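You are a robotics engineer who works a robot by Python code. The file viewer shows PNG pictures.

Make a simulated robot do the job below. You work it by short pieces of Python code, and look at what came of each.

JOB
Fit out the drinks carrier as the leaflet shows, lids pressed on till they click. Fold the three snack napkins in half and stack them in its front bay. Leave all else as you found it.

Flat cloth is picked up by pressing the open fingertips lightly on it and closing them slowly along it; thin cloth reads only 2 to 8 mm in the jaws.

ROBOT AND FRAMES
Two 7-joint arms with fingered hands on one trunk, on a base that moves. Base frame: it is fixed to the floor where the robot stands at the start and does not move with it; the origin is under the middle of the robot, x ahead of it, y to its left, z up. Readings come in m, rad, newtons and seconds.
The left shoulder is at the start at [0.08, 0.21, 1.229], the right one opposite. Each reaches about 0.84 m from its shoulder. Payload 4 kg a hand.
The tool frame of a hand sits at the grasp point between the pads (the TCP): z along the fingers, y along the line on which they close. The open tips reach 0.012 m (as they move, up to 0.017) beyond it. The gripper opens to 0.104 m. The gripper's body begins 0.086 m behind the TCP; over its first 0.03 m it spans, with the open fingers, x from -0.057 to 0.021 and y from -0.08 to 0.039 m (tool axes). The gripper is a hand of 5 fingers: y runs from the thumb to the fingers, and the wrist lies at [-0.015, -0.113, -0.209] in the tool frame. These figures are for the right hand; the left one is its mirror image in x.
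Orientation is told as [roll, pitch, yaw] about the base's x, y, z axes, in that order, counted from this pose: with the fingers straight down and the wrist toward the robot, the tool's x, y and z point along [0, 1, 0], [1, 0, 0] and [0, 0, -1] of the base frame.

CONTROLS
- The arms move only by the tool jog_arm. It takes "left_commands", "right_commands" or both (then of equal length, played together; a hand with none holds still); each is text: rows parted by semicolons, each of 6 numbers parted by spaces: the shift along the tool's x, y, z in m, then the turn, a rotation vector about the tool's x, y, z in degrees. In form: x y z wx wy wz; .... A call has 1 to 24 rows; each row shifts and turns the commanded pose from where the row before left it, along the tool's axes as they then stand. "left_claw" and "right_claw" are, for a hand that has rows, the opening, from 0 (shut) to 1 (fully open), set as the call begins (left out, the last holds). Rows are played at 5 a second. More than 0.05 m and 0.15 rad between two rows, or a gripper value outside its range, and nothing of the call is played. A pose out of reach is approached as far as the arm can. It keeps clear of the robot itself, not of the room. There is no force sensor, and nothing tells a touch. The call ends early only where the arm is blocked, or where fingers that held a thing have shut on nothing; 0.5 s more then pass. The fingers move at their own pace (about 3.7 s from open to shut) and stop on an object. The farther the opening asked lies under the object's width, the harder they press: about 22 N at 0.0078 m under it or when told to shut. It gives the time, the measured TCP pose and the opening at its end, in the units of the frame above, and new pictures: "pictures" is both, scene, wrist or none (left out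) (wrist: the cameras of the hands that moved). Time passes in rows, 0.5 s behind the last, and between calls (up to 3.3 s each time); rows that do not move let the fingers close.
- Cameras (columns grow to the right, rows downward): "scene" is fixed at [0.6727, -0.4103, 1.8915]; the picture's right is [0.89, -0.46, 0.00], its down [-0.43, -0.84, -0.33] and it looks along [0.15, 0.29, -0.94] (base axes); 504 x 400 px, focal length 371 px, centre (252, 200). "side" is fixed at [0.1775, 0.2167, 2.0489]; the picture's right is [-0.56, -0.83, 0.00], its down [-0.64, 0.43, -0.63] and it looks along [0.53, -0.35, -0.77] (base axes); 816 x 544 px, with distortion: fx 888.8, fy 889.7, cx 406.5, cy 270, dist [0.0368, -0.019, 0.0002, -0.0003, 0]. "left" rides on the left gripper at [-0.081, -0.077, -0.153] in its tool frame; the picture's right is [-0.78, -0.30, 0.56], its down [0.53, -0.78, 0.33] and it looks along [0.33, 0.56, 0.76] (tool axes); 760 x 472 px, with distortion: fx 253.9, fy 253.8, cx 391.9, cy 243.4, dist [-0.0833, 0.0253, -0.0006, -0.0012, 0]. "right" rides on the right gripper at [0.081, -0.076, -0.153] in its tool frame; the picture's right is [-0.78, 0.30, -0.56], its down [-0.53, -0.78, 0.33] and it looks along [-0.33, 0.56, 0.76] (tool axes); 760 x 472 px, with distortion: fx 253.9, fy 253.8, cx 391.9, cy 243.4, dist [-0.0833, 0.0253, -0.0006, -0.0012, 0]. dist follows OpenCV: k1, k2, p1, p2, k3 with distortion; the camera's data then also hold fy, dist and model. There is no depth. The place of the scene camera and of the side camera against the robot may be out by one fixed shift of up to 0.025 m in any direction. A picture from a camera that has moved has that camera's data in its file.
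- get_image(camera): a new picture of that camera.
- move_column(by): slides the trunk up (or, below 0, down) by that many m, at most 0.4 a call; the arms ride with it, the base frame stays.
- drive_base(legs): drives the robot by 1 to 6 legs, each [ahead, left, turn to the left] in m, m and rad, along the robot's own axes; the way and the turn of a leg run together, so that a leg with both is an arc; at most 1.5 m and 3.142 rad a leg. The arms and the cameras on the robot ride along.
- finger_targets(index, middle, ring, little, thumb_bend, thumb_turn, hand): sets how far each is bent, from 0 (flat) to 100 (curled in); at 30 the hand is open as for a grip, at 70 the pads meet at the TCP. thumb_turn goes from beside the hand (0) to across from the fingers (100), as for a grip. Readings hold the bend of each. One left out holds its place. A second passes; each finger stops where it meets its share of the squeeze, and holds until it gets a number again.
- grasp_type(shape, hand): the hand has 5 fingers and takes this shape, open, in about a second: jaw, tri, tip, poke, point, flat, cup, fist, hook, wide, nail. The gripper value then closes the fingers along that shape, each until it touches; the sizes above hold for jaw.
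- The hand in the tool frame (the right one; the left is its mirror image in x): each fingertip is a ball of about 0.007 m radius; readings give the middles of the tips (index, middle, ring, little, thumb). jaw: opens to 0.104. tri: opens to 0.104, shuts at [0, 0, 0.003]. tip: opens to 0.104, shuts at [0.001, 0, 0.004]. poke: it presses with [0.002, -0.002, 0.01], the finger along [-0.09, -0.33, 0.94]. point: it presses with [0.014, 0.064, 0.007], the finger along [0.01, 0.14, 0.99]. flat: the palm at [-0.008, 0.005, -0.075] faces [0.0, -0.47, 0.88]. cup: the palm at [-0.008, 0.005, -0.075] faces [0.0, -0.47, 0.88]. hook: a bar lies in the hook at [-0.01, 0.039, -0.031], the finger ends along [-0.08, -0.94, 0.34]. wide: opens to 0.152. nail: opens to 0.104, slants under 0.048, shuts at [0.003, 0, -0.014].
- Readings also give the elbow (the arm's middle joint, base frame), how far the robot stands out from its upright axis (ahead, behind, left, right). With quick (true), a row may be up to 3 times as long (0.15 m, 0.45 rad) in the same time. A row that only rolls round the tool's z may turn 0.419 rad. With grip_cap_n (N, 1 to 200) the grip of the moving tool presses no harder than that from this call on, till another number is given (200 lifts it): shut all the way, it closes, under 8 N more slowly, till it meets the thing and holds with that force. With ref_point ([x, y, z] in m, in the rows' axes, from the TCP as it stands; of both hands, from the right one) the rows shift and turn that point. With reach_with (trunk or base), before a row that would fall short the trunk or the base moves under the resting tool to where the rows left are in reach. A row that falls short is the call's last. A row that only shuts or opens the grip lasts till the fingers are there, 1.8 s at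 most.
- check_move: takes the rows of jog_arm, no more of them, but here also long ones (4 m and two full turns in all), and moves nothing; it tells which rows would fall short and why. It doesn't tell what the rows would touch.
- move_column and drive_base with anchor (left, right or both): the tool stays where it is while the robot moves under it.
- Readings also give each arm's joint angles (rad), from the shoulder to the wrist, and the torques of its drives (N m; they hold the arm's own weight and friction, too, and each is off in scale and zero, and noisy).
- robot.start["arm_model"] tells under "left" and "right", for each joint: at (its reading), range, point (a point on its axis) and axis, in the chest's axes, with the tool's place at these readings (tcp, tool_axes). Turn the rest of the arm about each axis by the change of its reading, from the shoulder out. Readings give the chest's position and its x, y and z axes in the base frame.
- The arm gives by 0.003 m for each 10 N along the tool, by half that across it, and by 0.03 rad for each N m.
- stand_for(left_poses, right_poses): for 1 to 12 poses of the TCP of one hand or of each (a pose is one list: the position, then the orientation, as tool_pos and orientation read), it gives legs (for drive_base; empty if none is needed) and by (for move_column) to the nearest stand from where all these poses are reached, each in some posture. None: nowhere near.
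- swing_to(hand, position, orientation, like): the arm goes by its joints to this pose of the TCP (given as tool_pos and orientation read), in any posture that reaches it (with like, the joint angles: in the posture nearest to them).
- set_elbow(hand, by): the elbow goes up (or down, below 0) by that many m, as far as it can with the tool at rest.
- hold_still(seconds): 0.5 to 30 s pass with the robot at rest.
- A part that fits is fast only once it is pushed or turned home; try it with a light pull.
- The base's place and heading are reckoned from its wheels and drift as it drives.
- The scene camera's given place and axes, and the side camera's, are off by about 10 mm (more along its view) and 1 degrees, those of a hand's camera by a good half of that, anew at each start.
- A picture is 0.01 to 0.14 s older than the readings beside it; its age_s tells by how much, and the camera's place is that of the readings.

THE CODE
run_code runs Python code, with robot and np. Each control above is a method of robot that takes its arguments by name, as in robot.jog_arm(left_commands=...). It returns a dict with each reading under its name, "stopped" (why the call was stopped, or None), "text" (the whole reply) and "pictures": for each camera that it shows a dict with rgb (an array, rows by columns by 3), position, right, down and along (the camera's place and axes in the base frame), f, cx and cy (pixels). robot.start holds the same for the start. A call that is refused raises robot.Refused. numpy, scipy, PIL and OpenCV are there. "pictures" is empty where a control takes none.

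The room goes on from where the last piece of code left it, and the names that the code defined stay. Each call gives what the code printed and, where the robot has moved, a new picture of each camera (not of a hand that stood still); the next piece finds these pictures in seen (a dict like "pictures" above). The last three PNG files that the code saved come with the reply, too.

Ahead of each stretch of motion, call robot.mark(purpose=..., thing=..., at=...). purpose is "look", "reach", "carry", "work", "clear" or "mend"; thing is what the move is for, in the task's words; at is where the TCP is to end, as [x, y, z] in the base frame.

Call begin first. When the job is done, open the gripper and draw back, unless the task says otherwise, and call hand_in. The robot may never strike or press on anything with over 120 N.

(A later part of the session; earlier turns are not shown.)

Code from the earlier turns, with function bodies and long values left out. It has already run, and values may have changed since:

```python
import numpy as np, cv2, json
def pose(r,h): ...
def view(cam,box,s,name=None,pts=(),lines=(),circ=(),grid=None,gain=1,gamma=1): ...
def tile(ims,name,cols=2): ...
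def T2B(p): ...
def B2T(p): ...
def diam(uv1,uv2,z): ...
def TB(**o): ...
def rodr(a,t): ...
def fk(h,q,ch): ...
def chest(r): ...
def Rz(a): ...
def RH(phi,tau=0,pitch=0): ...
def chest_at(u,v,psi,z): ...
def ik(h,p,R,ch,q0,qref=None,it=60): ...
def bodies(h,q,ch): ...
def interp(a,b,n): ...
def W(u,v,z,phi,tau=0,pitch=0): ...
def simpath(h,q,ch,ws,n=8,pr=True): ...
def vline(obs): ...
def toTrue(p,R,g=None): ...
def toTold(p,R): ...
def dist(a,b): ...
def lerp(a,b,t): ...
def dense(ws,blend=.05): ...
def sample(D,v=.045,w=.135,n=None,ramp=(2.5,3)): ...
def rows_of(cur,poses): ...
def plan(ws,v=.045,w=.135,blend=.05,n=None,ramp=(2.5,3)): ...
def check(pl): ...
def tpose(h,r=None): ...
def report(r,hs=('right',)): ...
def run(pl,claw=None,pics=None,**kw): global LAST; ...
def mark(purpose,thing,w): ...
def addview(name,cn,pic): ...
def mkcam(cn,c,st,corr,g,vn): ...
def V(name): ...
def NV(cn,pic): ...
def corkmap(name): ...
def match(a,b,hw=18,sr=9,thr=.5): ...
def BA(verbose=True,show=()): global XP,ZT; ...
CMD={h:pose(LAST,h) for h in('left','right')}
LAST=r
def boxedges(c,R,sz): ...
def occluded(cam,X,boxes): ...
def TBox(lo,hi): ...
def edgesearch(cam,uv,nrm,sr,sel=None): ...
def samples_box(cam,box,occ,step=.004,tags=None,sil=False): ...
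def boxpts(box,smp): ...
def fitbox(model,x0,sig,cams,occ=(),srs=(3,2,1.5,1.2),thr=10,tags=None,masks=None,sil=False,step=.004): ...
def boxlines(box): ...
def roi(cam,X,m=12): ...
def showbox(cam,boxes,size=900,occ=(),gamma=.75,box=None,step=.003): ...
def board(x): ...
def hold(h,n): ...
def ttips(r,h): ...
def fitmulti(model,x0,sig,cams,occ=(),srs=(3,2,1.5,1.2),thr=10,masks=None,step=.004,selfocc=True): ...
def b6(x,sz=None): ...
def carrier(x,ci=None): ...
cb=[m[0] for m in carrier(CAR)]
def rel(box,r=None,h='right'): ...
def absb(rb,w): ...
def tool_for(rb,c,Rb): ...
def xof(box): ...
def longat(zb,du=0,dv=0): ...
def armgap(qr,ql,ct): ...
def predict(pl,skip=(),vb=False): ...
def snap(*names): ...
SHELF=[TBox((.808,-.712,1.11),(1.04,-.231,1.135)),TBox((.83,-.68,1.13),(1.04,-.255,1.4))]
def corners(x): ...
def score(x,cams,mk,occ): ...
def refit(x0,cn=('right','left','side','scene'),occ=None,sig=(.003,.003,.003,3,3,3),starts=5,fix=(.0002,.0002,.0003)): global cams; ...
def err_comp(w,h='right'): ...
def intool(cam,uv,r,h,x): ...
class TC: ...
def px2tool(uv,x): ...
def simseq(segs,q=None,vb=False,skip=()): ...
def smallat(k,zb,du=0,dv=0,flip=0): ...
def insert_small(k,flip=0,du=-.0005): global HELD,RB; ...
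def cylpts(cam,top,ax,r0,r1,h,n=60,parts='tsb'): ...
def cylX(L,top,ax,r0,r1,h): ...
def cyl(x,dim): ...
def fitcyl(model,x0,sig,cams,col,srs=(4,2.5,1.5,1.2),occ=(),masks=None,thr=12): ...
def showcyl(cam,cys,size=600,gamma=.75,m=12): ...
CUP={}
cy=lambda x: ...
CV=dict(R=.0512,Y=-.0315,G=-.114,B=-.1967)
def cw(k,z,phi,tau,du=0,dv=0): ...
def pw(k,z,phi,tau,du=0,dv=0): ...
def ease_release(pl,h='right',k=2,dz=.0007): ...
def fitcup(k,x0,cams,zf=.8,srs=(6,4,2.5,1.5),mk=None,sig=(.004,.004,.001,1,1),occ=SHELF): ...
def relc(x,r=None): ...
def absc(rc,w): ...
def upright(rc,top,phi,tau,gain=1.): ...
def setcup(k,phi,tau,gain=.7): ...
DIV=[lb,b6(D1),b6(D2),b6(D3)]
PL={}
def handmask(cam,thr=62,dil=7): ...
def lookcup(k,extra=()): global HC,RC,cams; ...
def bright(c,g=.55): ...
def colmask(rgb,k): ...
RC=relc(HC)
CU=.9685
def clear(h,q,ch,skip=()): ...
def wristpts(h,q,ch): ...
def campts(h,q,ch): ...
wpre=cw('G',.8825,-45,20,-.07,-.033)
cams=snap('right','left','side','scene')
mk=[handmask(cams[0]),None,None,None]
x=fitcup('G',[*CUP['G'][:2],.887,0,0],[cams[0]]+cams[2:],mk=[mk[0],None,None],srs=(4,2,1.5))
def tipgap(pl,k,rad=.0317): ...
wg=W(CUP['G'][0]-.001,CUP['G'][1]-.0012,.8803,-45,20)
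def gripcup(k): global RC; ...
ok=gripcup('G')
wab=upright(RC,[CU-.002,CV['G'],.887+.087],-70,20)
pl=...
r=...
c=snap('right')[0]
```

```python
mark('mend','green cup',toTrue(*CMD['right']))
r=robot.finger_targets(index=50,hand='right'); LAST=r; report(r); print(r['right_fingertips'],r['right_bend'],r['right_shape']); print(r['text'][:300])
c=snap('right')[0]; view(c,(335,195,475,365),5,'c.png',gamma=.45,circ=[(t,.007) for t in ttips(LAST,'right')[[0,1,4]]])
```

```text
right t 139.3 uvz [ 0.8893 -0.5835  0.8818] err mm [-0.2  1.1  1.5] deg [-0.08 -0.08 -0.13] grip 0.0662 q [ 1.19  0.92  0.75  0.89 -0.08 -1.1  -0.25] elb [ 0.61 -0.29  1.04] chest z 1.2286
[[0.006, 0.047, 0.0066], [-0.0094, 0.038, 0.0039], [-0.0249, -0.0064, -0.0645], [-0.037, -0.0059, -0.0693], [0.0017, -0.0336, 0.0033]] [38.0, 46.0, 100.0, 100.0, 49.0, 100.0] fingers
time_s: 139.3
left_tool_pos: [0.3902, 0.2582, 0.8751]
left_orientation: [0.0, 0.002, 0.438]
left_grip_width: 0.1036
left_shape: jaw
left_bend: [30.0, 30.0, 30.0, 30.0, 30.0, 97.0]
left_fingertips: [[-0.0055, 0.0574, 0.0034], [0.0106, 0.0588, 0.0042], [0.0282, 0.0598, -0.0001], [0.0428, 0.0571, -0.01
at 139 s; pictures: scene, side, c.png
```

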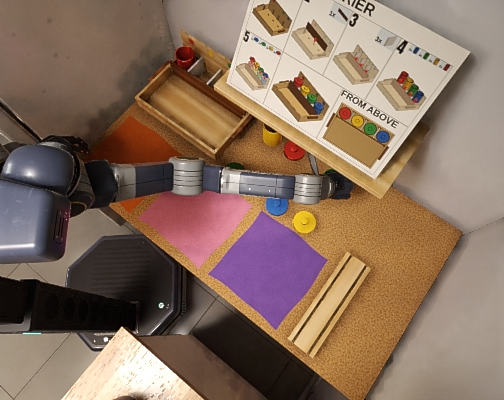

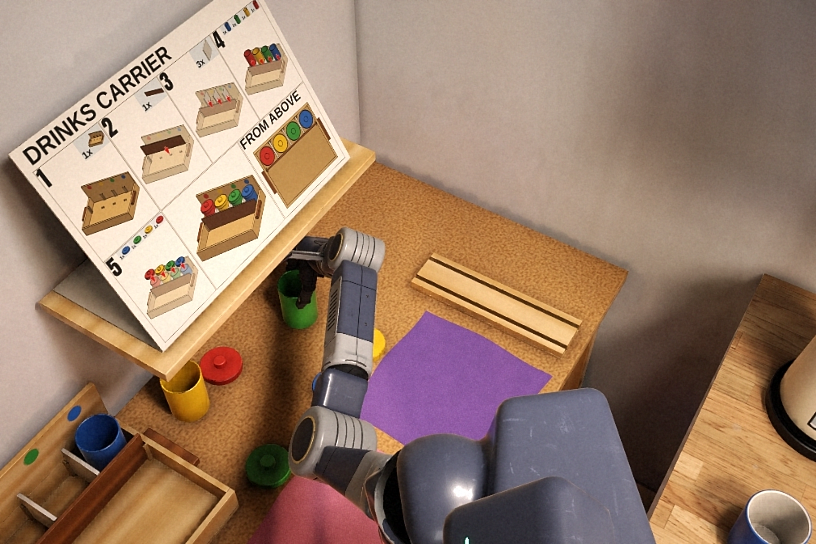

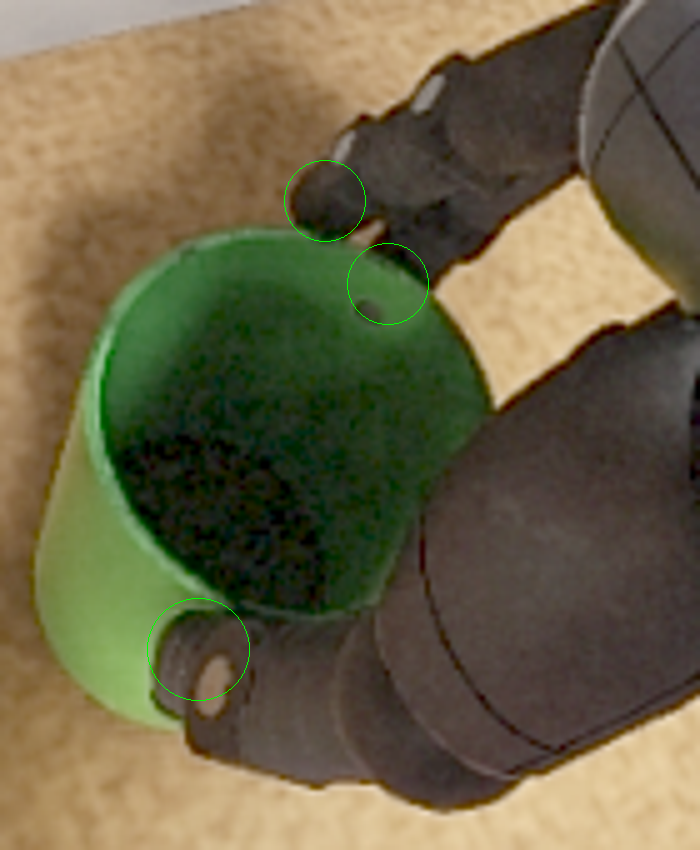

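```python
r=run(hold('right',1),claw={'right':.8},pics='wrist'); print(r['right_fingertips'],r['right_bend'],r['right_shape'])
c=NV('right',r['pictures']['right']); im1=view(c,(335,195,475,365),5,gamma=.45,circ=[(t,.007) for t in ttips(LAST,'right')[[0,1,4]]])
x=fitcup('G',[*CUP['G'][:2],.887,0,0],[c]+snap('side','scene'),mk=[handmask(c,dil=3),None,None],sig=(.002,.002,.0005,1,1)); print(relc(x))
im1.save('c.png')
```

```text
right t 144.8 uvz [ 0.8894 -0.5836  0.8818] err mm [-0.1  1.   1.5] deg [-0.08 -0.08 -0.13] grip 0.0895 q [ 1.19  0.92  0.75  0.89 -0.08 -1.1  -0.25] elb [ 0.61 -0.29  1.04] chest z 1.2286
[[0.0087, 0.0471, 0.0059], [-0.0081, 0.0487, 0.004], [-0.0251, -0.0073, -0.0546], [-0.0374, -0.0079, -0.0618], [0.0004, -0.0499, 0.0029]] [36.0, 38.0, 95.0, 96.0, 37.0, 98.0] tri
G [ 0.8924 -0.5844  0.8871  0.1959  0.1588] [0.0004 0.0004 0.0004 0.3018 0.3346] ([35, 66, 7], 0.22)
(array([ 0.0033431 ,  0.00271311, -0.00446612]), array([ 0.3415296 ,  0.00637828, -0.93984938]))
at 145 s; pictures: scene, right, side, c.png
```

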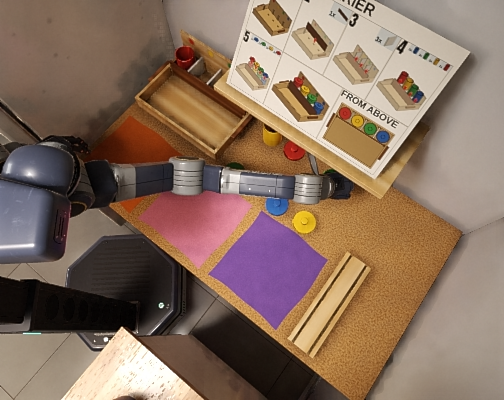

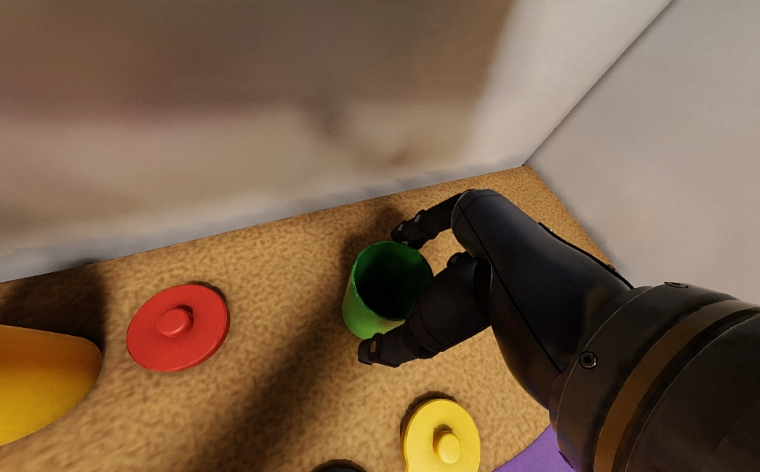

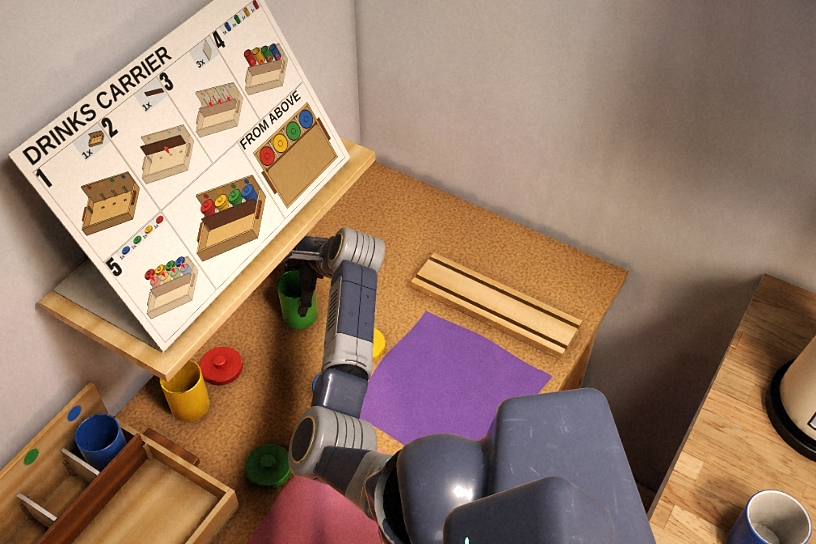

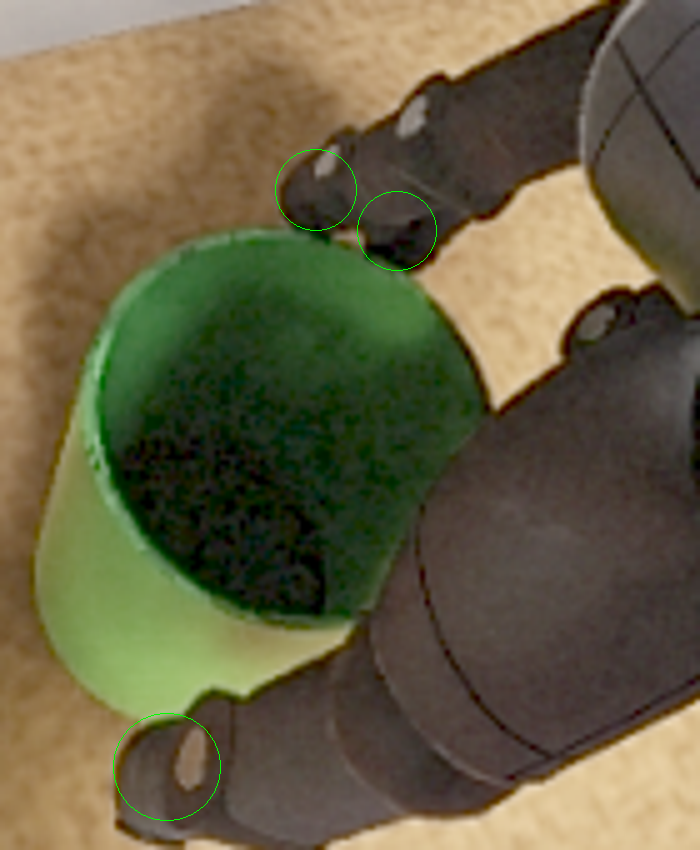

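```python
CUP['G'][:2]=x[:2]
wg=W(CUP['G'][0]-.001,CUP['G'][1]-.0016,.8803,-45,20)
pl=plan({'right':[wg]},n=3); pl['right']+=[pl['right'][-1]]*2
r=run(pl,claw={'right':0},grip_cap_n=10,pics='wrist'); print(r['right_fingertips'],r['right_bend'],r['right_shape'])
c=NV('right',r['pictures']['right']); view(c,(335,195,475,365),5,'c.png',gamma=.45,circ=[(t,.007) for t in ttips(LAST,'right')[[0,1,4]]])
```

```text
right t 149.3 uvz [ 0.8917 -0.5855  0.8814] err mm [0.2 0.4 1.1] deg [-0.08 -0.08 -0.13] grip 0.0682 q [ 1.2   0.93  0.75  0.87 -0.09 -1.09 -0.25] elb [ 0.61 -0.3   1.04] chest z 1.2286
[[0.0082, 0.0418, 0.0078], [-0.0078, 0.0347, 0.0038], [-0.025, -0.0058, -0.0645], [-0.0364, -0.0069, -0.0682], [0.0009, -0.0372, 0.0038]] [39.0, 49.0, 100.0, 100.0, 47.0, 99.0] tri
at 149 s; pictures: scene, right, side, c.png
```

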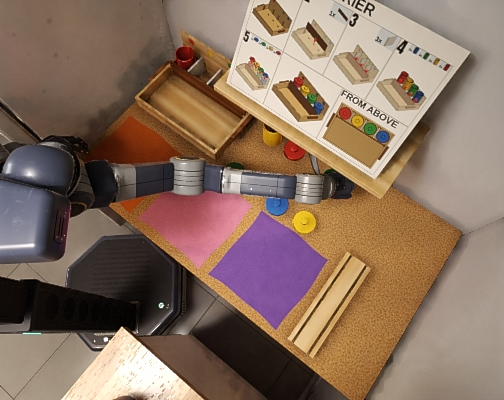

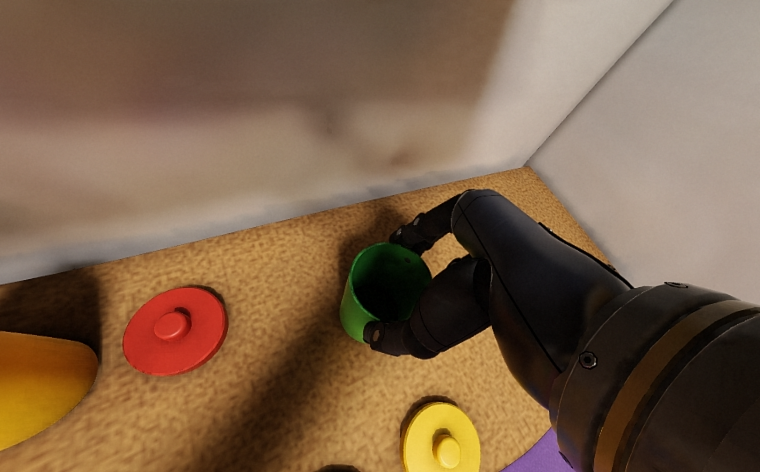

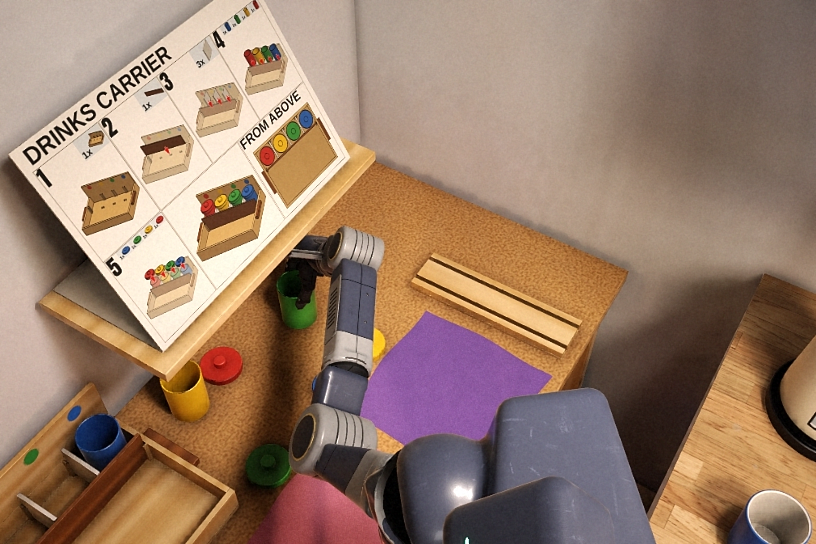

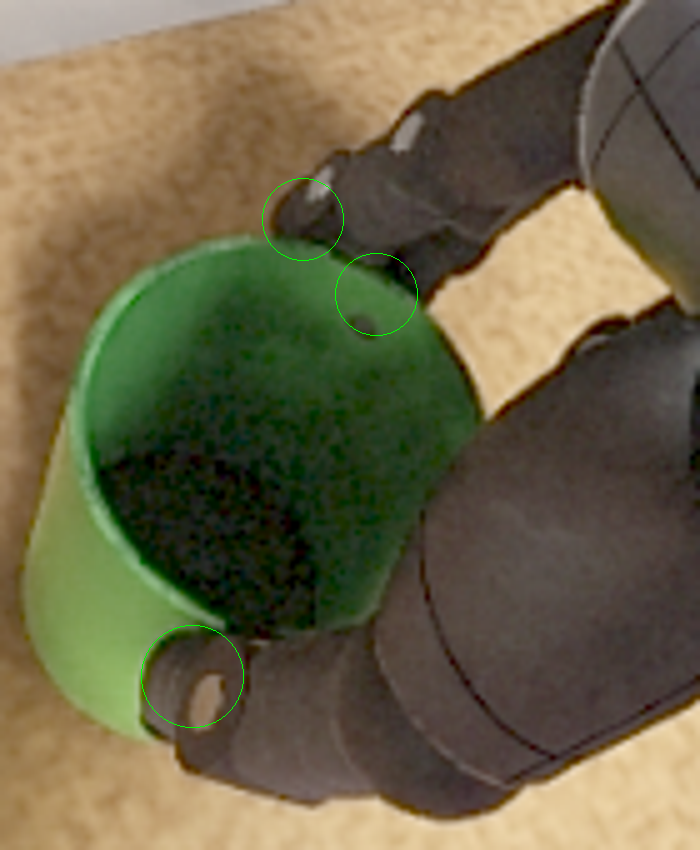

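```python
x=fitcup('G',[*CUP['G'][:2],.887,0,0],[c]+snap('side','scene'),mk=[handmask(c,dil=3),None,None],sig=(.002,.002,.0005,1,1)); RC=relc(x); print(RC)
print('index in room',B2T(ttips(LAST,'right')[0]))
cur=toTrue(*CMD['right'])
mark('carry','green cup',pw('G',.8905,-70,20))
r=run(plan({'right':[(cur[0]+T2B([0,0,.005]),cur[1]),(cur[0]+T2B([-.018,-.006,.006]),cur[1])]},n=6,blend=.002),pics='wrist'); print(r['right_fingertips'],r['right_bend'])
print('index in room',B2T(ttips(LAST,'right')[0]))
c=NV('right',r['pictures']['right']); view(c,(335,195,475,365),5,'c.png',gamma=.45,circ=[(t,.007) for t in ttips(LAST,'right')[[0,1,4]]])
x=fitcup('G',absc(RC,toTrue(*pose(r,'right'))),[c]+snap('side','scene'),mk=[handmask(c,dil=3),None,None],sig=(.003,.003,.002,3,3)); print(relc(x))
```

```text
G [ 0.8935 -0.5839  0.8872  0.8195  0.5916] [0.0004 0.0004 0.0004 0.3116 0.3145] ([40, 54, 8], 0.24)
(array([ 0.00428118,  0.0001894 , -0.00463679]), array([ 0.33928595,  0.01942018, -0.9404828 ]))
index in room [ 0.92849785 -0.6078509   0.87695789]
right t 150.7 uvz [ 0.874  -0.5913  0.8875] err mm [0.5 0.7 1.2] deg [-0.08 -0.08 -0.13] grip 0.068 q [ 1.21  0.92  0.76  0.93 -0.07 -1.14 -0.28] elb [ 0.6  -0.3   1.03] chest z 1.2286
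[[0.0082, 0.0418, 0.0078], [-0.0078, 0.0347, 0.0038], [-0.025, -0.0052, -0.0658], [-0.0373, -0.0056, -0.0708], [0.0009, -0.0372, 0.0038]] [39.0, 49.0, 100.0, 100.0, 48.0, 99.0]
index in room [ 0.91080291 -0.61360755  0.88305789]
G [ 0.8755 -0.589   0.8929  0.04    0.805 ] [0.0006 0.0006 0.001  0.3623 0.3659] ([49, 76, 15], 0.24)
(array([ 0.00440635, -0.00048879, -0.00412087]), array([ 0.35081134,  0.01240673, -0.93636397]))
at 151 s; pictures: scene, right, side, c.png
```

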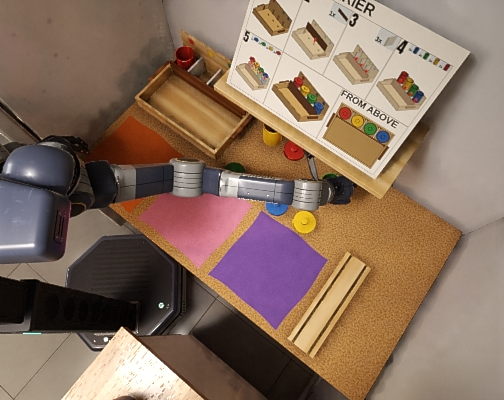

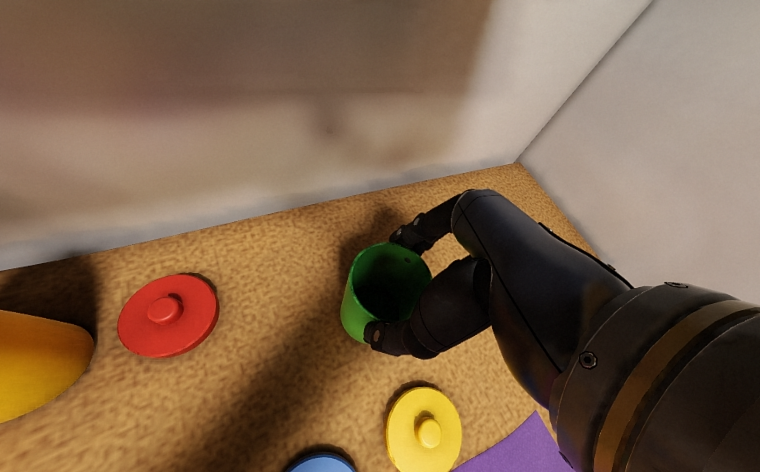

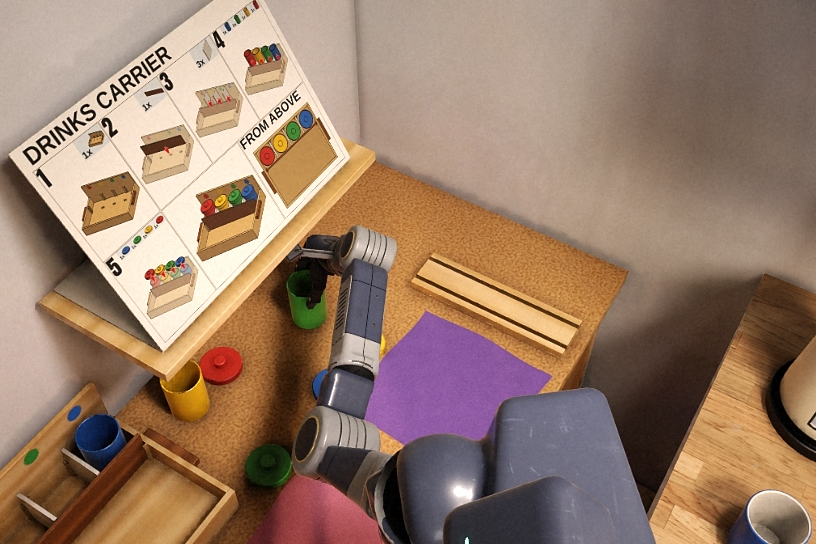

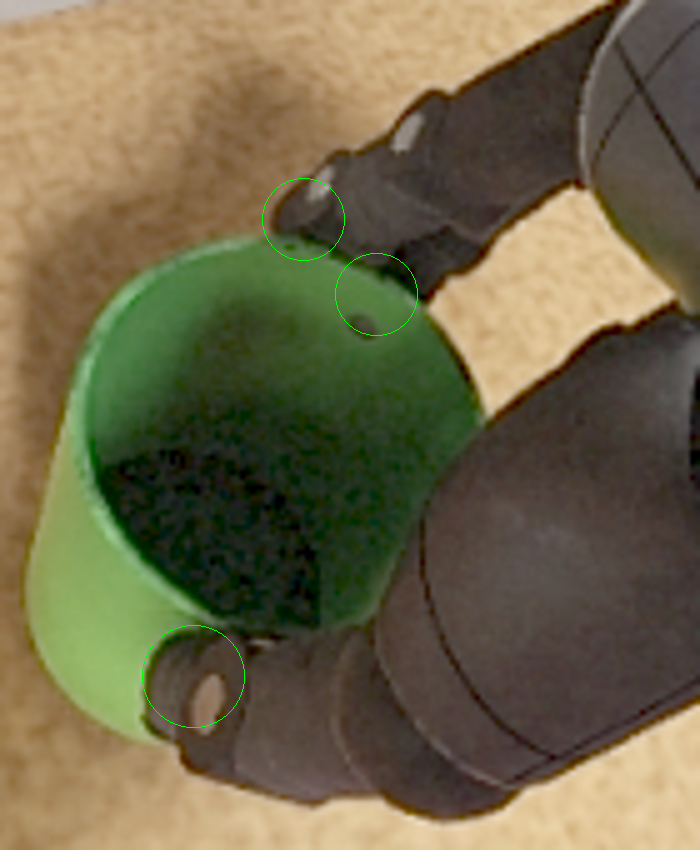

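```python
cams=snap('right','left','side','scene')
from PIL import Image
for n in ['right','side','scene']:
    Image.fromarray(robot.get_image(camera=n)['pictures'][n]['rgb']).save(n+'_now.png')
wab=upright(RC,[CU-.002,CV['G'],.974],-70,20)
ws=[W(.815,-.538,.890,-45,20),W(.79,-.52,.935,-45,20),W(.76,-.42,.96,-45,20),W(.76,-.14,.98,-55,20),wab]
pl=plan({'right':ws},v=.036,blend=[.012,.02,.04,.08]); predict(pl,skip=('cups',),vb=True)
for p in pl['right']: print(np.round(absc(RC,toTrue(*p)),3))
```

```text
0 [ 0.868 -0.587  0.887] [ 1.2   0.9   0.76  0.96 -0.06 -1.15 -0.28] [ 0.6  -0.3   1.03] (0.015, 'cam', 'shelf')
1 [ 0.853 -0.573  0.888] [ 1.15  0.84  0.77  1.08 -0.04 -1.21 -0.28] [ 0.6  -0.28  1.02] (0.014, 'cam', 'shelf')
2 [ 0.828 -0.55   0.889] [ 1.08  0.74  0.8   1.26 -0.   -1.28 -0.28] [ 0.58 -0.26  1.  ] (0.023, 'cam', 'shelf')
3 [ 0.807 -0.532  0.905] [ 1.04  0.68  0.81  1.42  0.02 -1.38 -0.26] [ 0.57 -0.25  0.99] (0.034, 'cam', 'shelf')
4 [ 0.791 -0.517  0.932] [ 1.01  0.67  0.81  1.55  0.01 -1.49 -0.23] [ 0.57 -0.24  0.99] (0.039, 'cam', 'shelf')
5 [ 0.78  -0.487  0.943] [ 0.93  0.61  0.82  1.68  0.02 -1.55 -0.18] [ 0.56 -0.23  0.98] (0.05, 'cam', 'shelf')
6 [ 0.771 -0.455  0.951] [ 0.84  0.55  0.83  1.81  0.02 -1.59 -0.11] [ 0.54 -0.21  0.97] (0.06, 'cam', 'shelf')
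7 [ 0.763 -0.423  0.958] [ 0.74  0.48  0.83  1.92  0.02 -1.62 -0.02] [ 0.52 -0.19  0.96] (0.067, 'cam', 'shelf')
8 [ 0.76  -0.389  0.962] [ 0.63  0.41  0.83  2.02 -0.01 -1.63  0.1 ] [ 0.5  -0.18  0.95] (0.069, 'cam', 'shelf')
9 [ 0.76  -0.354  0.965] [ 0.51  0.34  0.8   2.1  -0.06 -1.62  0.24] [ 0.48 -0.17  0.94] (0.067, 'cam', 'shelf')
10 [ 0.76  -0.32   0.967] [ 0.39  0.28  0.77  2.15 -0.14 -1.63  0.4 ] [ 0.46 -0.17  0.94] (0.066, 'cam', 'shelf')
11 [ 0.76  -0.286  0.97 ] [ 0.28  0.24  0.71  2.19 -0.23 -1.64  0.55] [ 0.44 -0.17  0.93] (0.07, 'cam', 'shelf')
12 [ 0.76  -0.252  0.972] [ 0.17  0.22  0.64  2.21 -0.34 -1.67  0.69] [ 0.44 -0.17  0.93] (0.069, 'palm', 'shelf')
13 [ 0.76  -0.217  0.974] [ 0.07  0.23  0.57  2.21 -0.46 -1.71  0.83] [ 0.43 -0.16  0.93] (0.068, 'palm', 'shelf')
14 [ 0.765 -0.184  0.977] [-0.01  0.27  0.5   2.16 -0.58 -1.75  0.94] [ 0.44 -0.15  0.93] (0.069, 'palm', 'shelf')
15 [ 0.783 -0.155  0.977] [-0.06  0.35  0.45  2.06 -0.68 -1.76  1.04] [ 0.45 -0.14  0.94] (0.07, 'palm', 'shelf')
16 [ 0.812 -0.137  0.977] [-0.06  0.45  0.43  1.92 -0.75 -1.74  1.1 ] [ 0.47 -0.12  0.95] (0.067, 'palm', 'shelf')
17 [ 0.845 -0.129  0.975] [-0.03  0.54  0.43  1.77 -0.8  -1.69  1.15] [ 0.5  -0.1   0.96] (0.066, 'palm', 'shelf')
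18 [ 0.879 -0.125  0.973] [ 0.    0.63  0.43  1.61 -0.84 -1.64  1.21] [ 0.52 -0.09  0.98] (0.071, 'palm', 'shelf')
19 [ 0.913 -0.121  0.971] [ 0.04  0.73  0.42  1.44 -0.88 -1.59  1.28] [ 0.54 -0.08  0.99] (0.078, 'palm', 'shelf')
20 [ 0.941 -0.118  0.969] [ 0.08  0.81  0.42  1.28 -0.91 -1.55  1.34] [ 0.56 -0.08  1.01] (0.084, 'palm', 'shelf')
21 [ 0.958 -0.115  0.969] [ 0.11  0.87  0.41  1.18 -0.93 -1.52  1.39] [ 0.57 -0.08  1.02] (0.067, 'cam', 'wall')
22 [ 0.964 -0.115  0.968] [ 0.11  0.88  0.41  1.15 -0.94 -1.51  1.41] [ 0.58 -0.07  1.02] (0.061, 'cam', 'wall')
right rows 23 ikerr 0.0 d 0.482 q [ 0.11  0.88  0.41  1.15 -0.94 -1.51  1.41] elb [ 0.58 -0.07  1.02] clear (0.014, 'cam', 'shelf', 1)
arms gap (0.065, 'upper', 'cam', 17)
[ 0.87  -0.586  0.892  0.902  0.672]
[ 0.855 -0.572  0.893  0.902  0.672]
[ 0.83  -0.548  0.895  0.902  0.672]
[ 0.809 -0.53   0.911  0.902  0.672]
[ 0.793 -0.516  0.937  0.902  0.672]
[ 0.782 -0.486  0.949  0.902  0.672]
[ 0.773 -0.454  0.957  0.902  0.672]
[ 0.765 -0.421  0.964  0.905  0.667]
[ 0.762 -0.387  0.968  0.915  0.654]
[ 0.762 -0.353  0.971  0.929  0.634]
[ 0.762 -0.319  0.973  0.942  0.614]
[ 0.762 -0.285  0.975  0.955  0.594]
[ 0.762 -0.25   0.978  0.967  0.574]
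[ 0.762 -0.216  0.98   0.979  0.553]
[ 0.767 -0.182  0.982  0.967  0.516]
[ 0.785 -0.153  0.983  0.895  0.447]
[ 0.814 -0.135  0.983  0.763  0.354]
[ 0.847 -0.128  0.981  0.602  0.263]
[ 0.881 -0.124  0.979  0.435  0.178]
[ 0.915 -0.12   0.977  0.263  0.101]
[ 0.944 -0.117  0.975  0.118  0.043]
[ 0.961 -0.115  0.974  0.03   0.01 ]
[ 0.967 -0.114  0.974  0.     0.   ]
at 151 s; pictures: right_now.png, side_now.png, scene_now.png
```

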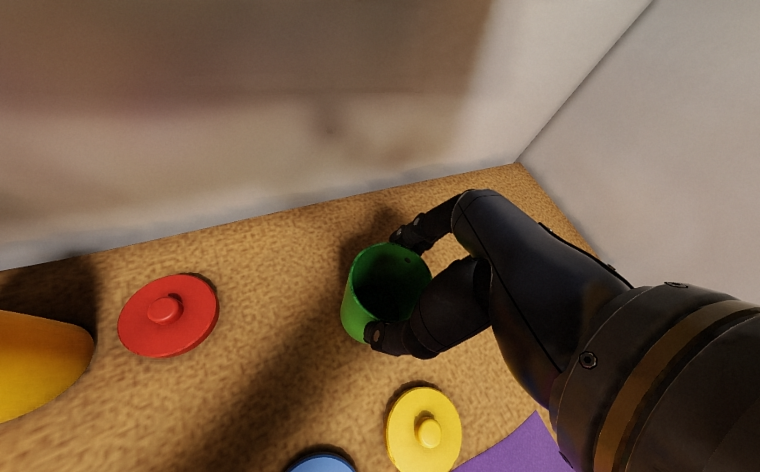

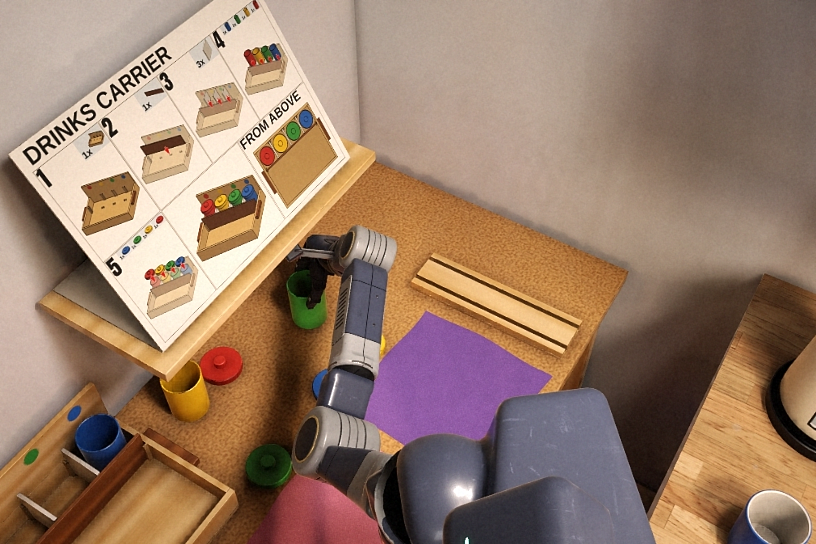

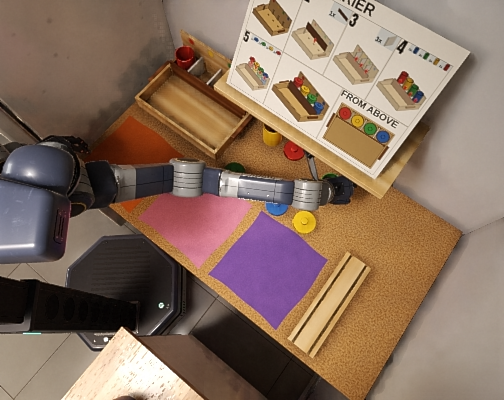

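```python
mark('carry','green cup',upright(RC,[CU,CV['G'],.8953],-70,20))
r=run(pl,pics='wrist'); print(r['right_fingertips'],r['right_bend'])
lookcup('G')
```

```text
right t 155.7 uvz [ 0.9644 -0.114   0.9701] err mm [0.2 0.8 1.9] deg [0.05 0.28 0.17] grip 0.0673 q [ 0.1   0.89  0.44  1.17 -0.95 -1.51  1.38] elb [ 0.58 -0.07  1.02] chest z 1.229
[[0.0071, 0.0437, 0.0073], [-0.0078, 0.0347, 0.0038], [-0.0253, -0.0043, -0.0653], [-0.0373, -0.0056, -0.0708], [0.0001, -0.0376, 0.0037]] [39.0, 49.0, 100.0, 100.0, 48.0, 100.0]
G [ 0.9662 -0.1131  0.9759 -0.4138  0.1556] [0.0005 0.0007 0.0006 0.6756 0.9301] ([8, 0, 11, 9], 0.2)
at 156 s; pictures: scene, right, side, c.png
```

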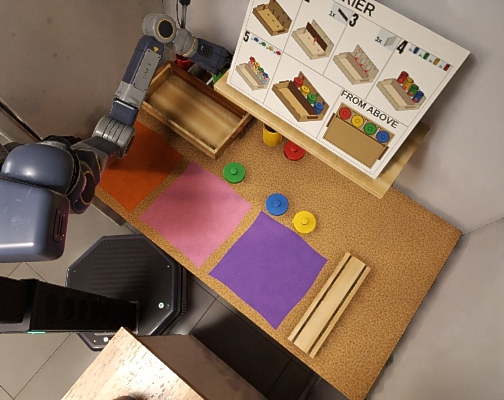

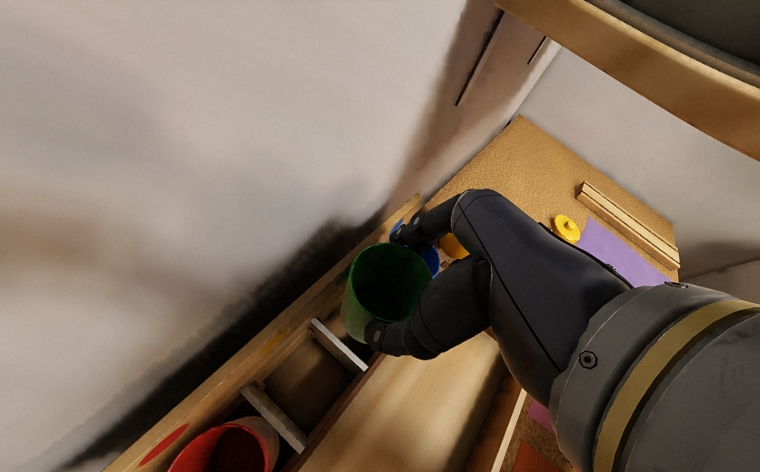

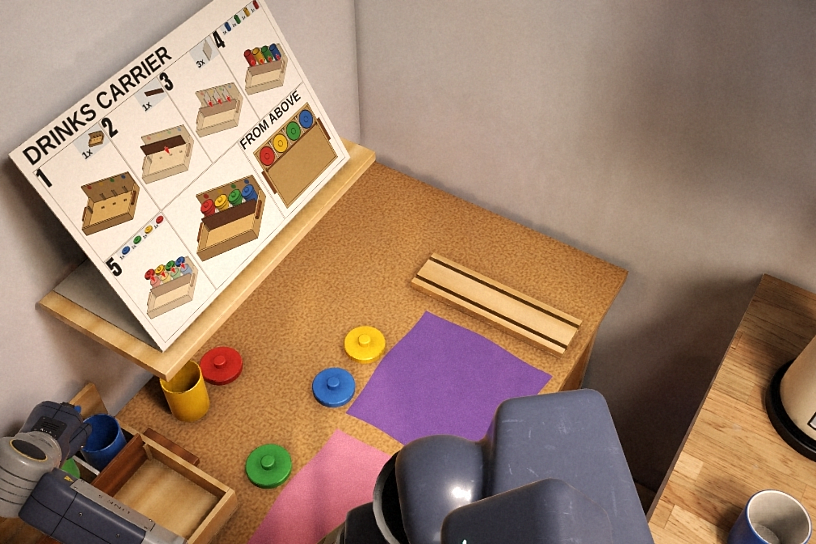

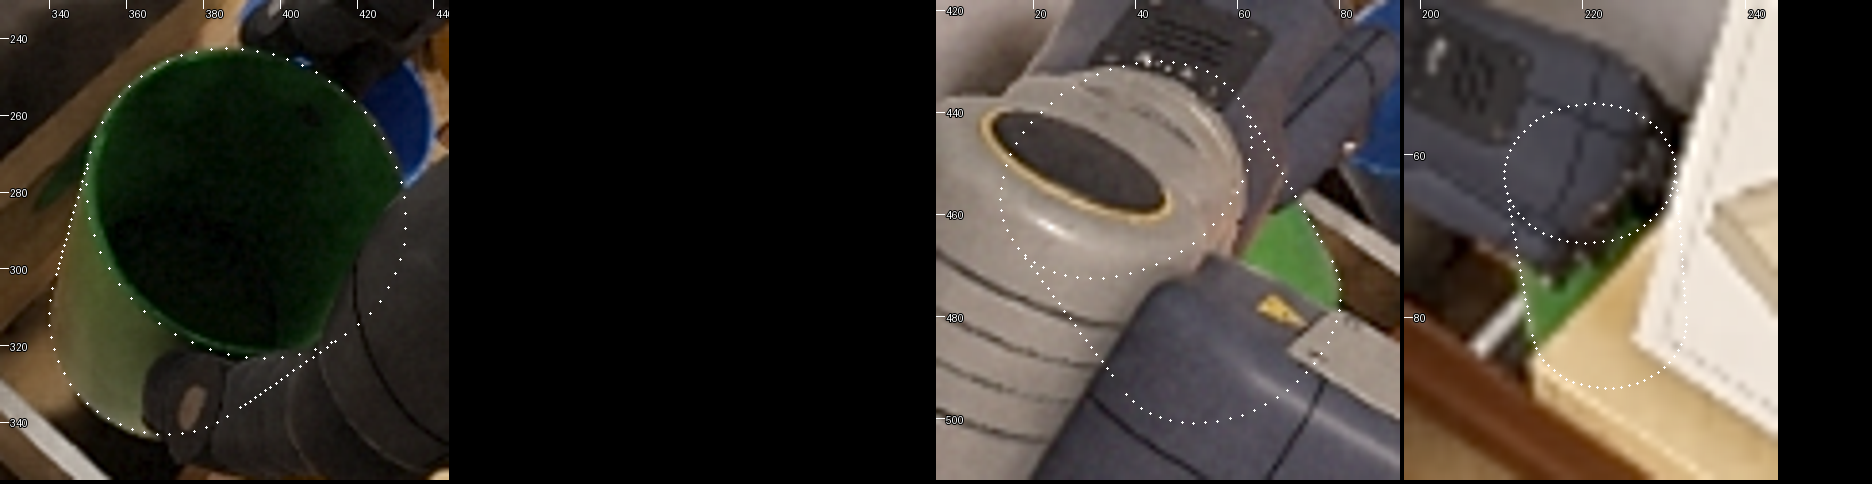

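```python
r=setcup('G',-70,20)
lookcup('G')
```

```text
right rows 10 ikerr 0.0 d 0.501 q [ 0.11  0.78  0.46  1.04 -0.93 -1.35  1.54] elb [ 0.56 -0.08  1.  ] clear (0.058, 'cam', 'wall', 2)
arms gap (0.094, 'elbow', 'fing', 8)
right t 158.2 uvz [ 0.9668 -0.1145  0.889 ] err mm [0.3 1.1 1.4] deg [-0.22 -0.03 -0.17] grip 0.0673 q [ 0.11  0.78  0.45  1.05 -0.93 -1.36  1.54] elb [ 0.56 -0.08  1.  ] chest z 1.229
[[0.0071, 0.0437, 0.0073], [-0.0077, 0.0335, 0.0045], [-0.0253, -0.0043, -0.0653], [-0.0373, -0.0056, -0.0708], [0.0001, -0.0376, 0.0037]] cup [ 0.9685 -0.1137  0.8948 -0.0771 -0.2684]
Traceback (most recent call last):
  File "code60", line 6, in fitcup
    x,sd,q=fitcyl(lambda x:[(cyl(x,(.0317,.0309,.087)),'tsb')],x0,sig,cams,k,occ=occ,srs=srs,masks=mk); print(k,np.round(x,4),np.round(sd,4),q); return x
           ~~~~~~^^^^^^^^^^^^^^^^^^^^^^^^^^^^^^^^^^^^^^^^^^^^^^^^^^^^^^^^^^^^^^^^^^^^^^^^^^^^^^^^^^^^^
  File "code57", line 45, in fitcyl
    o=least_squares(f,x,x_scale=sig,max_nfev=25); x=o.x
  File "code57", line 44, in f
    def f(x): e=res(x)/sc; return np.r_[np.sign(e)*np.sqrt(np.log1p(e*e))*.6,(x-x0)/sig]
                ~~~^^^
  File "code57", line 42, in res
    ms=model(x); return np.concatenate([((cams[ci].proj(cylX(L,*ms[bi][0])[0])-q)*n).sum(1) for ci,bi,L,q,n in data])
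                        ~~~~~~~~~~~~~~^^^^^^^^^^^^^^^^^^^^^^^^^^^^^^^^^^^^^^^^^^^^^^^^^^^^^^^^^^^^^^^^^^^^^^^^^^^^^^^
ValueError: need at least one array to concatenate
at 158 s; pictures: scene, right, side
```

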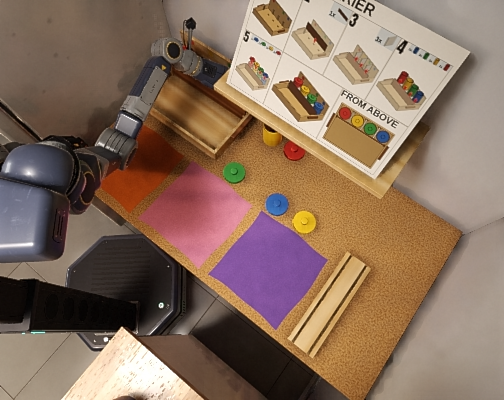

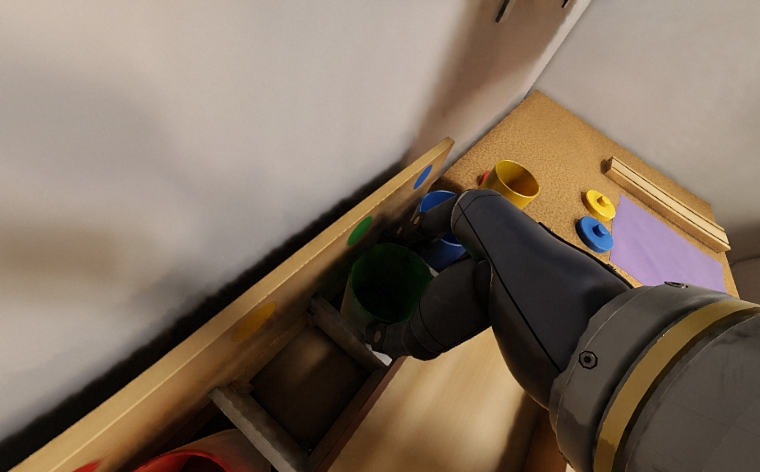

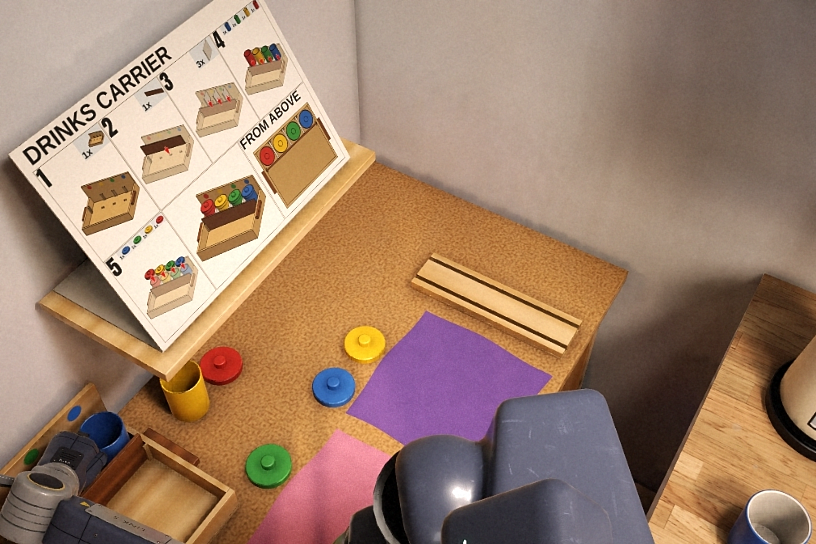

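```python
PL['G']=absc(RC,toTrue(*pose(LAST,'right')))
cams=snap('right','side','scene')
x=fitcup('Y',[.9335,-.3385,.887,0,0],cams,mk=[handmask(cams[0],dil=3),None,None])
tile([showcyl(c,[cyl(x,(.0317,.0309,.087))],size=480) for c in cams],'c.png',cols=3)
CUP['Y'][:2]=x[:2]
cur=toTrue(*CMD['right']); c0=B2T(cur[0])
ws=[(cur[0]+[0,0,.04],cur[1]),W(.87,-.12,.935,-62,21),W(.785,-.19,.93,-55,22),W(.80,-.38,.885,-50,27),cw('Y',.882,-50,27,-.075,-.028)]
pl=plan({'right':ws},v=.04,blend=[.02,.04,.05,.03]); pl=ease_release(pl); predict(pl,vb=True)
```

```text
Y [ 0.9331 -0.3386  0.887  -0.3609 -1.3637] [0.0004 0.0005 0.0004 0.5453 0.4752] ([21, 34, 34], 0.22)
0 [ 0.967 -0.116  0.888] [ 0.12  0.78  0.45  1.04 -0.93 -1.35  1.54] [ 0.56 -0.09  1.  ] (0.058, 'cam', 'wall')
1 [ 0.967 -0.116  0.889] [ 0.12  0.78  0.45  1.04 -0.93 -1.35  1.54] [ 0.56 -0.09  1.  ] (0.058, 'cam', 'wall')
2 [ 0.967 -0.116  0.895] [ 0.12  0.79  0.45  1.05 -0.93 -1.36  1.53] [ 0.56 -0.08  1.  ] (0.058, 'cam', 'wall')
3 [ 0.965 -0.116  0.918] [ 0.11  0.81  0.45  1.1  -0.93 -1.41  1.48] [ 0.56 -0.08  1.01] (0.061, 'cam', 'wall')
4 [ 0.931 -0.117  0.93 ] [ 0.05  0.71  0.46  1.32 -0.87 -1.47  1.38] [ 0.54 -0.08  0.99] (0.099, 'cam', 'wall')
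5 [ 0.893 -0.12   0.933] [-0.01  0.59  0.47  1.52 -0.81 -1.52  1.3 ] [ 0.51 -0.1   0.97] (0.095, 'palm', 'shelf')
6 [ 0.857 -0.133  0.934] [-0.05  0.46  0.49  1.71 -0.74 -1.55  1.22] [ 0.48 -0.11  0.95] (0.083, 'palm', 'shelf')
7 [ 0.826 -0.156  0.932] [-0.05  0.33  0.52  1.87 -0.65 -1.56  1.16] [ 0.45 -0.14  0.94] (0.073, 'palm', 'shelf')
8 [ 0.801 -0.185  0.929] [-0.03  0.21  0.56  2.   -0.53 -1.54  1.09] [ 0.42 -0.16  0.93] (0.074, 'palm', 'shelf')
9 [ 0.789 -0.22   0.923] [ 0.03  0.11  0.63  2.06 -0.39 -1.47  1.  ] [ 0.41 -0.18  0.93] (0.081, 'elbow', 'table')
10 [ 0.79  -0.258  0.914] [ 0.12  0.08  0.7   2.04 -0.26 -1.38  0.88] [ 0.4  -0.19  0.93] (0.061, 'cam', 'shelf')
11 [ 0.793 -0.295  0.905] [ 0.22  0.09  0.78  2.   -0.12 -1.31  0.72] [ 0.4  -0.18  0.93] (0.048, 'cam', 'shelf')
12 [ 0.796 -0.332  0.896] [ 0.32  0.13  0.85  1.93 -0.01 -1.26  0.54] [ 0.42 -0.18  0.93] (0.05, 'cam', 'shelf')
13 [ 0.804 -0.368  0.887] [ 0.43  0.22  0.91  1.84  0.08 -1.24  0.34] [ 0.45 -0.17  0.93] (0.051, 'cam', 'shelf')
14 [ 0.833 -0.372  0.883] [ 0.47  0.33  0.89  1.73  0.03 -1.2   0.3 ] [ 0.48 -0.17  0.94] (0.029, 'cam', 'shelf')
15 [ 0.852 -0.368  0.882] [ 0.47  0.38  0.88  1.67 -0.01 -1.18  0.31] [ 0.49 -0.16  0.95] (0.021, 'cam', 'shelf')
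16 [ 0.858 -0.367  0.882] [ 0.47  0.39  0.87  1.65 -0.03 -1.17  0.31] [ 0.5  -0.16  0.95] (0.02, 'cam', 'shelf')
right rows 17 ikerr 0.0 d 0.377 q [ 0.47  0.39  0.87  1.65 -0.03 -1.17  0.31] elb [ 0.5  -0.16  0.95] clear (0.02, 'cam', 'shelf', 16)
arms gap (0.065, 'upper', 'cam', 6)
at 158 s; pictures: c.png
```

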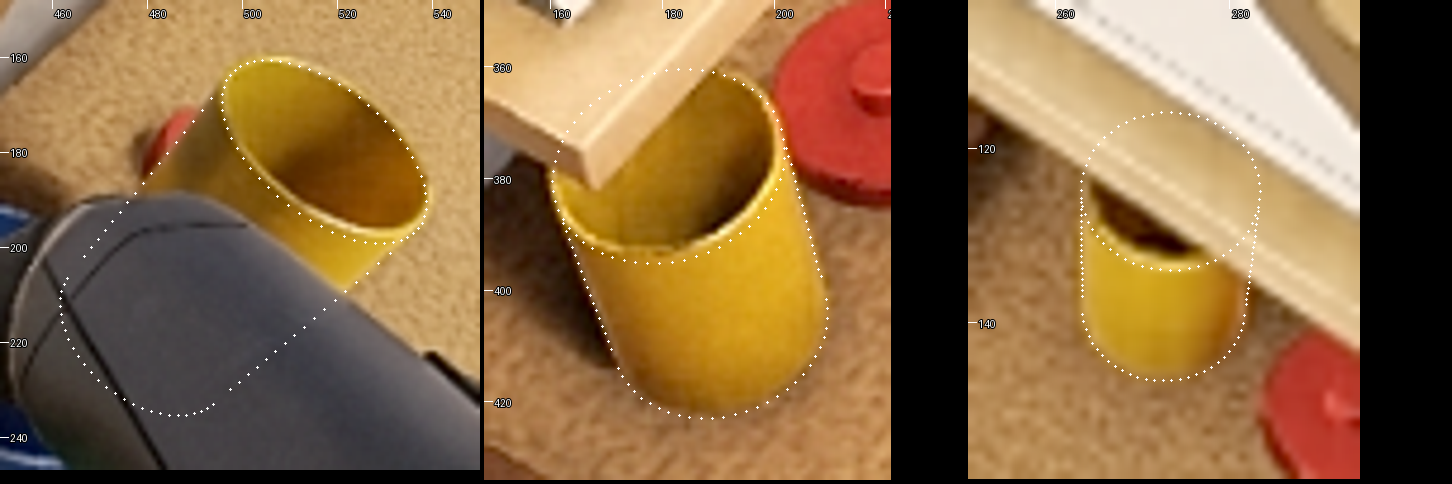

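```python
P=pl['right']
mark('clear','green cup',toTrue(*P[5]))
r=run({'right':P[:6]},claw={'right':.78}); print(r['right_fingertips'],r['right_bend'])
mark('reach','yellow cup',cw('Y',.882,-50,27))
r=run({'right':P[6:]},claw={'right':1},pics='wrist'); print(r['right_fingertips'],r['right_bend'])
cams=[NV('right',r['pictures']['right'])]+snap('side','scene')
x=fitcup('Y',[*CUP['Y'][:2],.887,0,0],cams,mk=[handmask(cams[0],dil=3),None,None])
print(ttips(r,'right'))
```

```text
right t 161.6 uvz [ 0.8936 -0.1188  0.9348] err mm [1.1 1.4 1.7] deg [-0.04 -0.27  0.22] grip 0.0827 q [-0.01  0.58  0.46  1.54 -0.81 -1.52  1.29] elb [ 0.51 -0.09  0.97] chest z 1.229
[[0.0083, 0.0486, 0.0043], [-0.0086, 0.048, 0.0041], [-0.0246, -0.007, -0.0553], [-0.0362, -0.0081, -0.0621], [-0.0004, -0.0495, 0.0033]] [38.0, 39.0, 95.0, 96.0, 39.0, 99.0]
right t 164.3 uvz [ 0.8587 -0.3659  0.8833] err mm [0.6 0.7 1.3] deg [0.24 0.07 0.06] grip 0.0972 q [ 0.49  0.38  0.84  1.66 -0.02 -1.18  0.32] elb [ 0.49 -0.16  0.95] chest z 1.229
[[0.0079, 0.0533, 0.0043], [-0.0095, 0.0594, 0.0033], [-0.0246, -0.007, -0.0553], [-0.0362, -0.0081, -0.0621], [0.0, -0.0599, 0.0007]] [32.0, 30.0, 95.0, 96.0, 34.0, 97.0]
Y [ 0.9339 -0.3392  0.8881  0.1724 -0.728 ] [0.0005 0.0003 0.0004 0.2574 0.3763] ([86, 17, 13], 0.16)
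[[ 0.98499036  0.01438751  0.88285783]
 [ 0.98372708 -0.00262773  0.87579697]
 [ 0.90673645 -0.0108955   0.92134932]
 [ 0.9000501  -0.02258758  0.92212262]
 [ 0.87879525  0.05453977  0.88291646]]
at 164 s; pictures: scene, right, side
```

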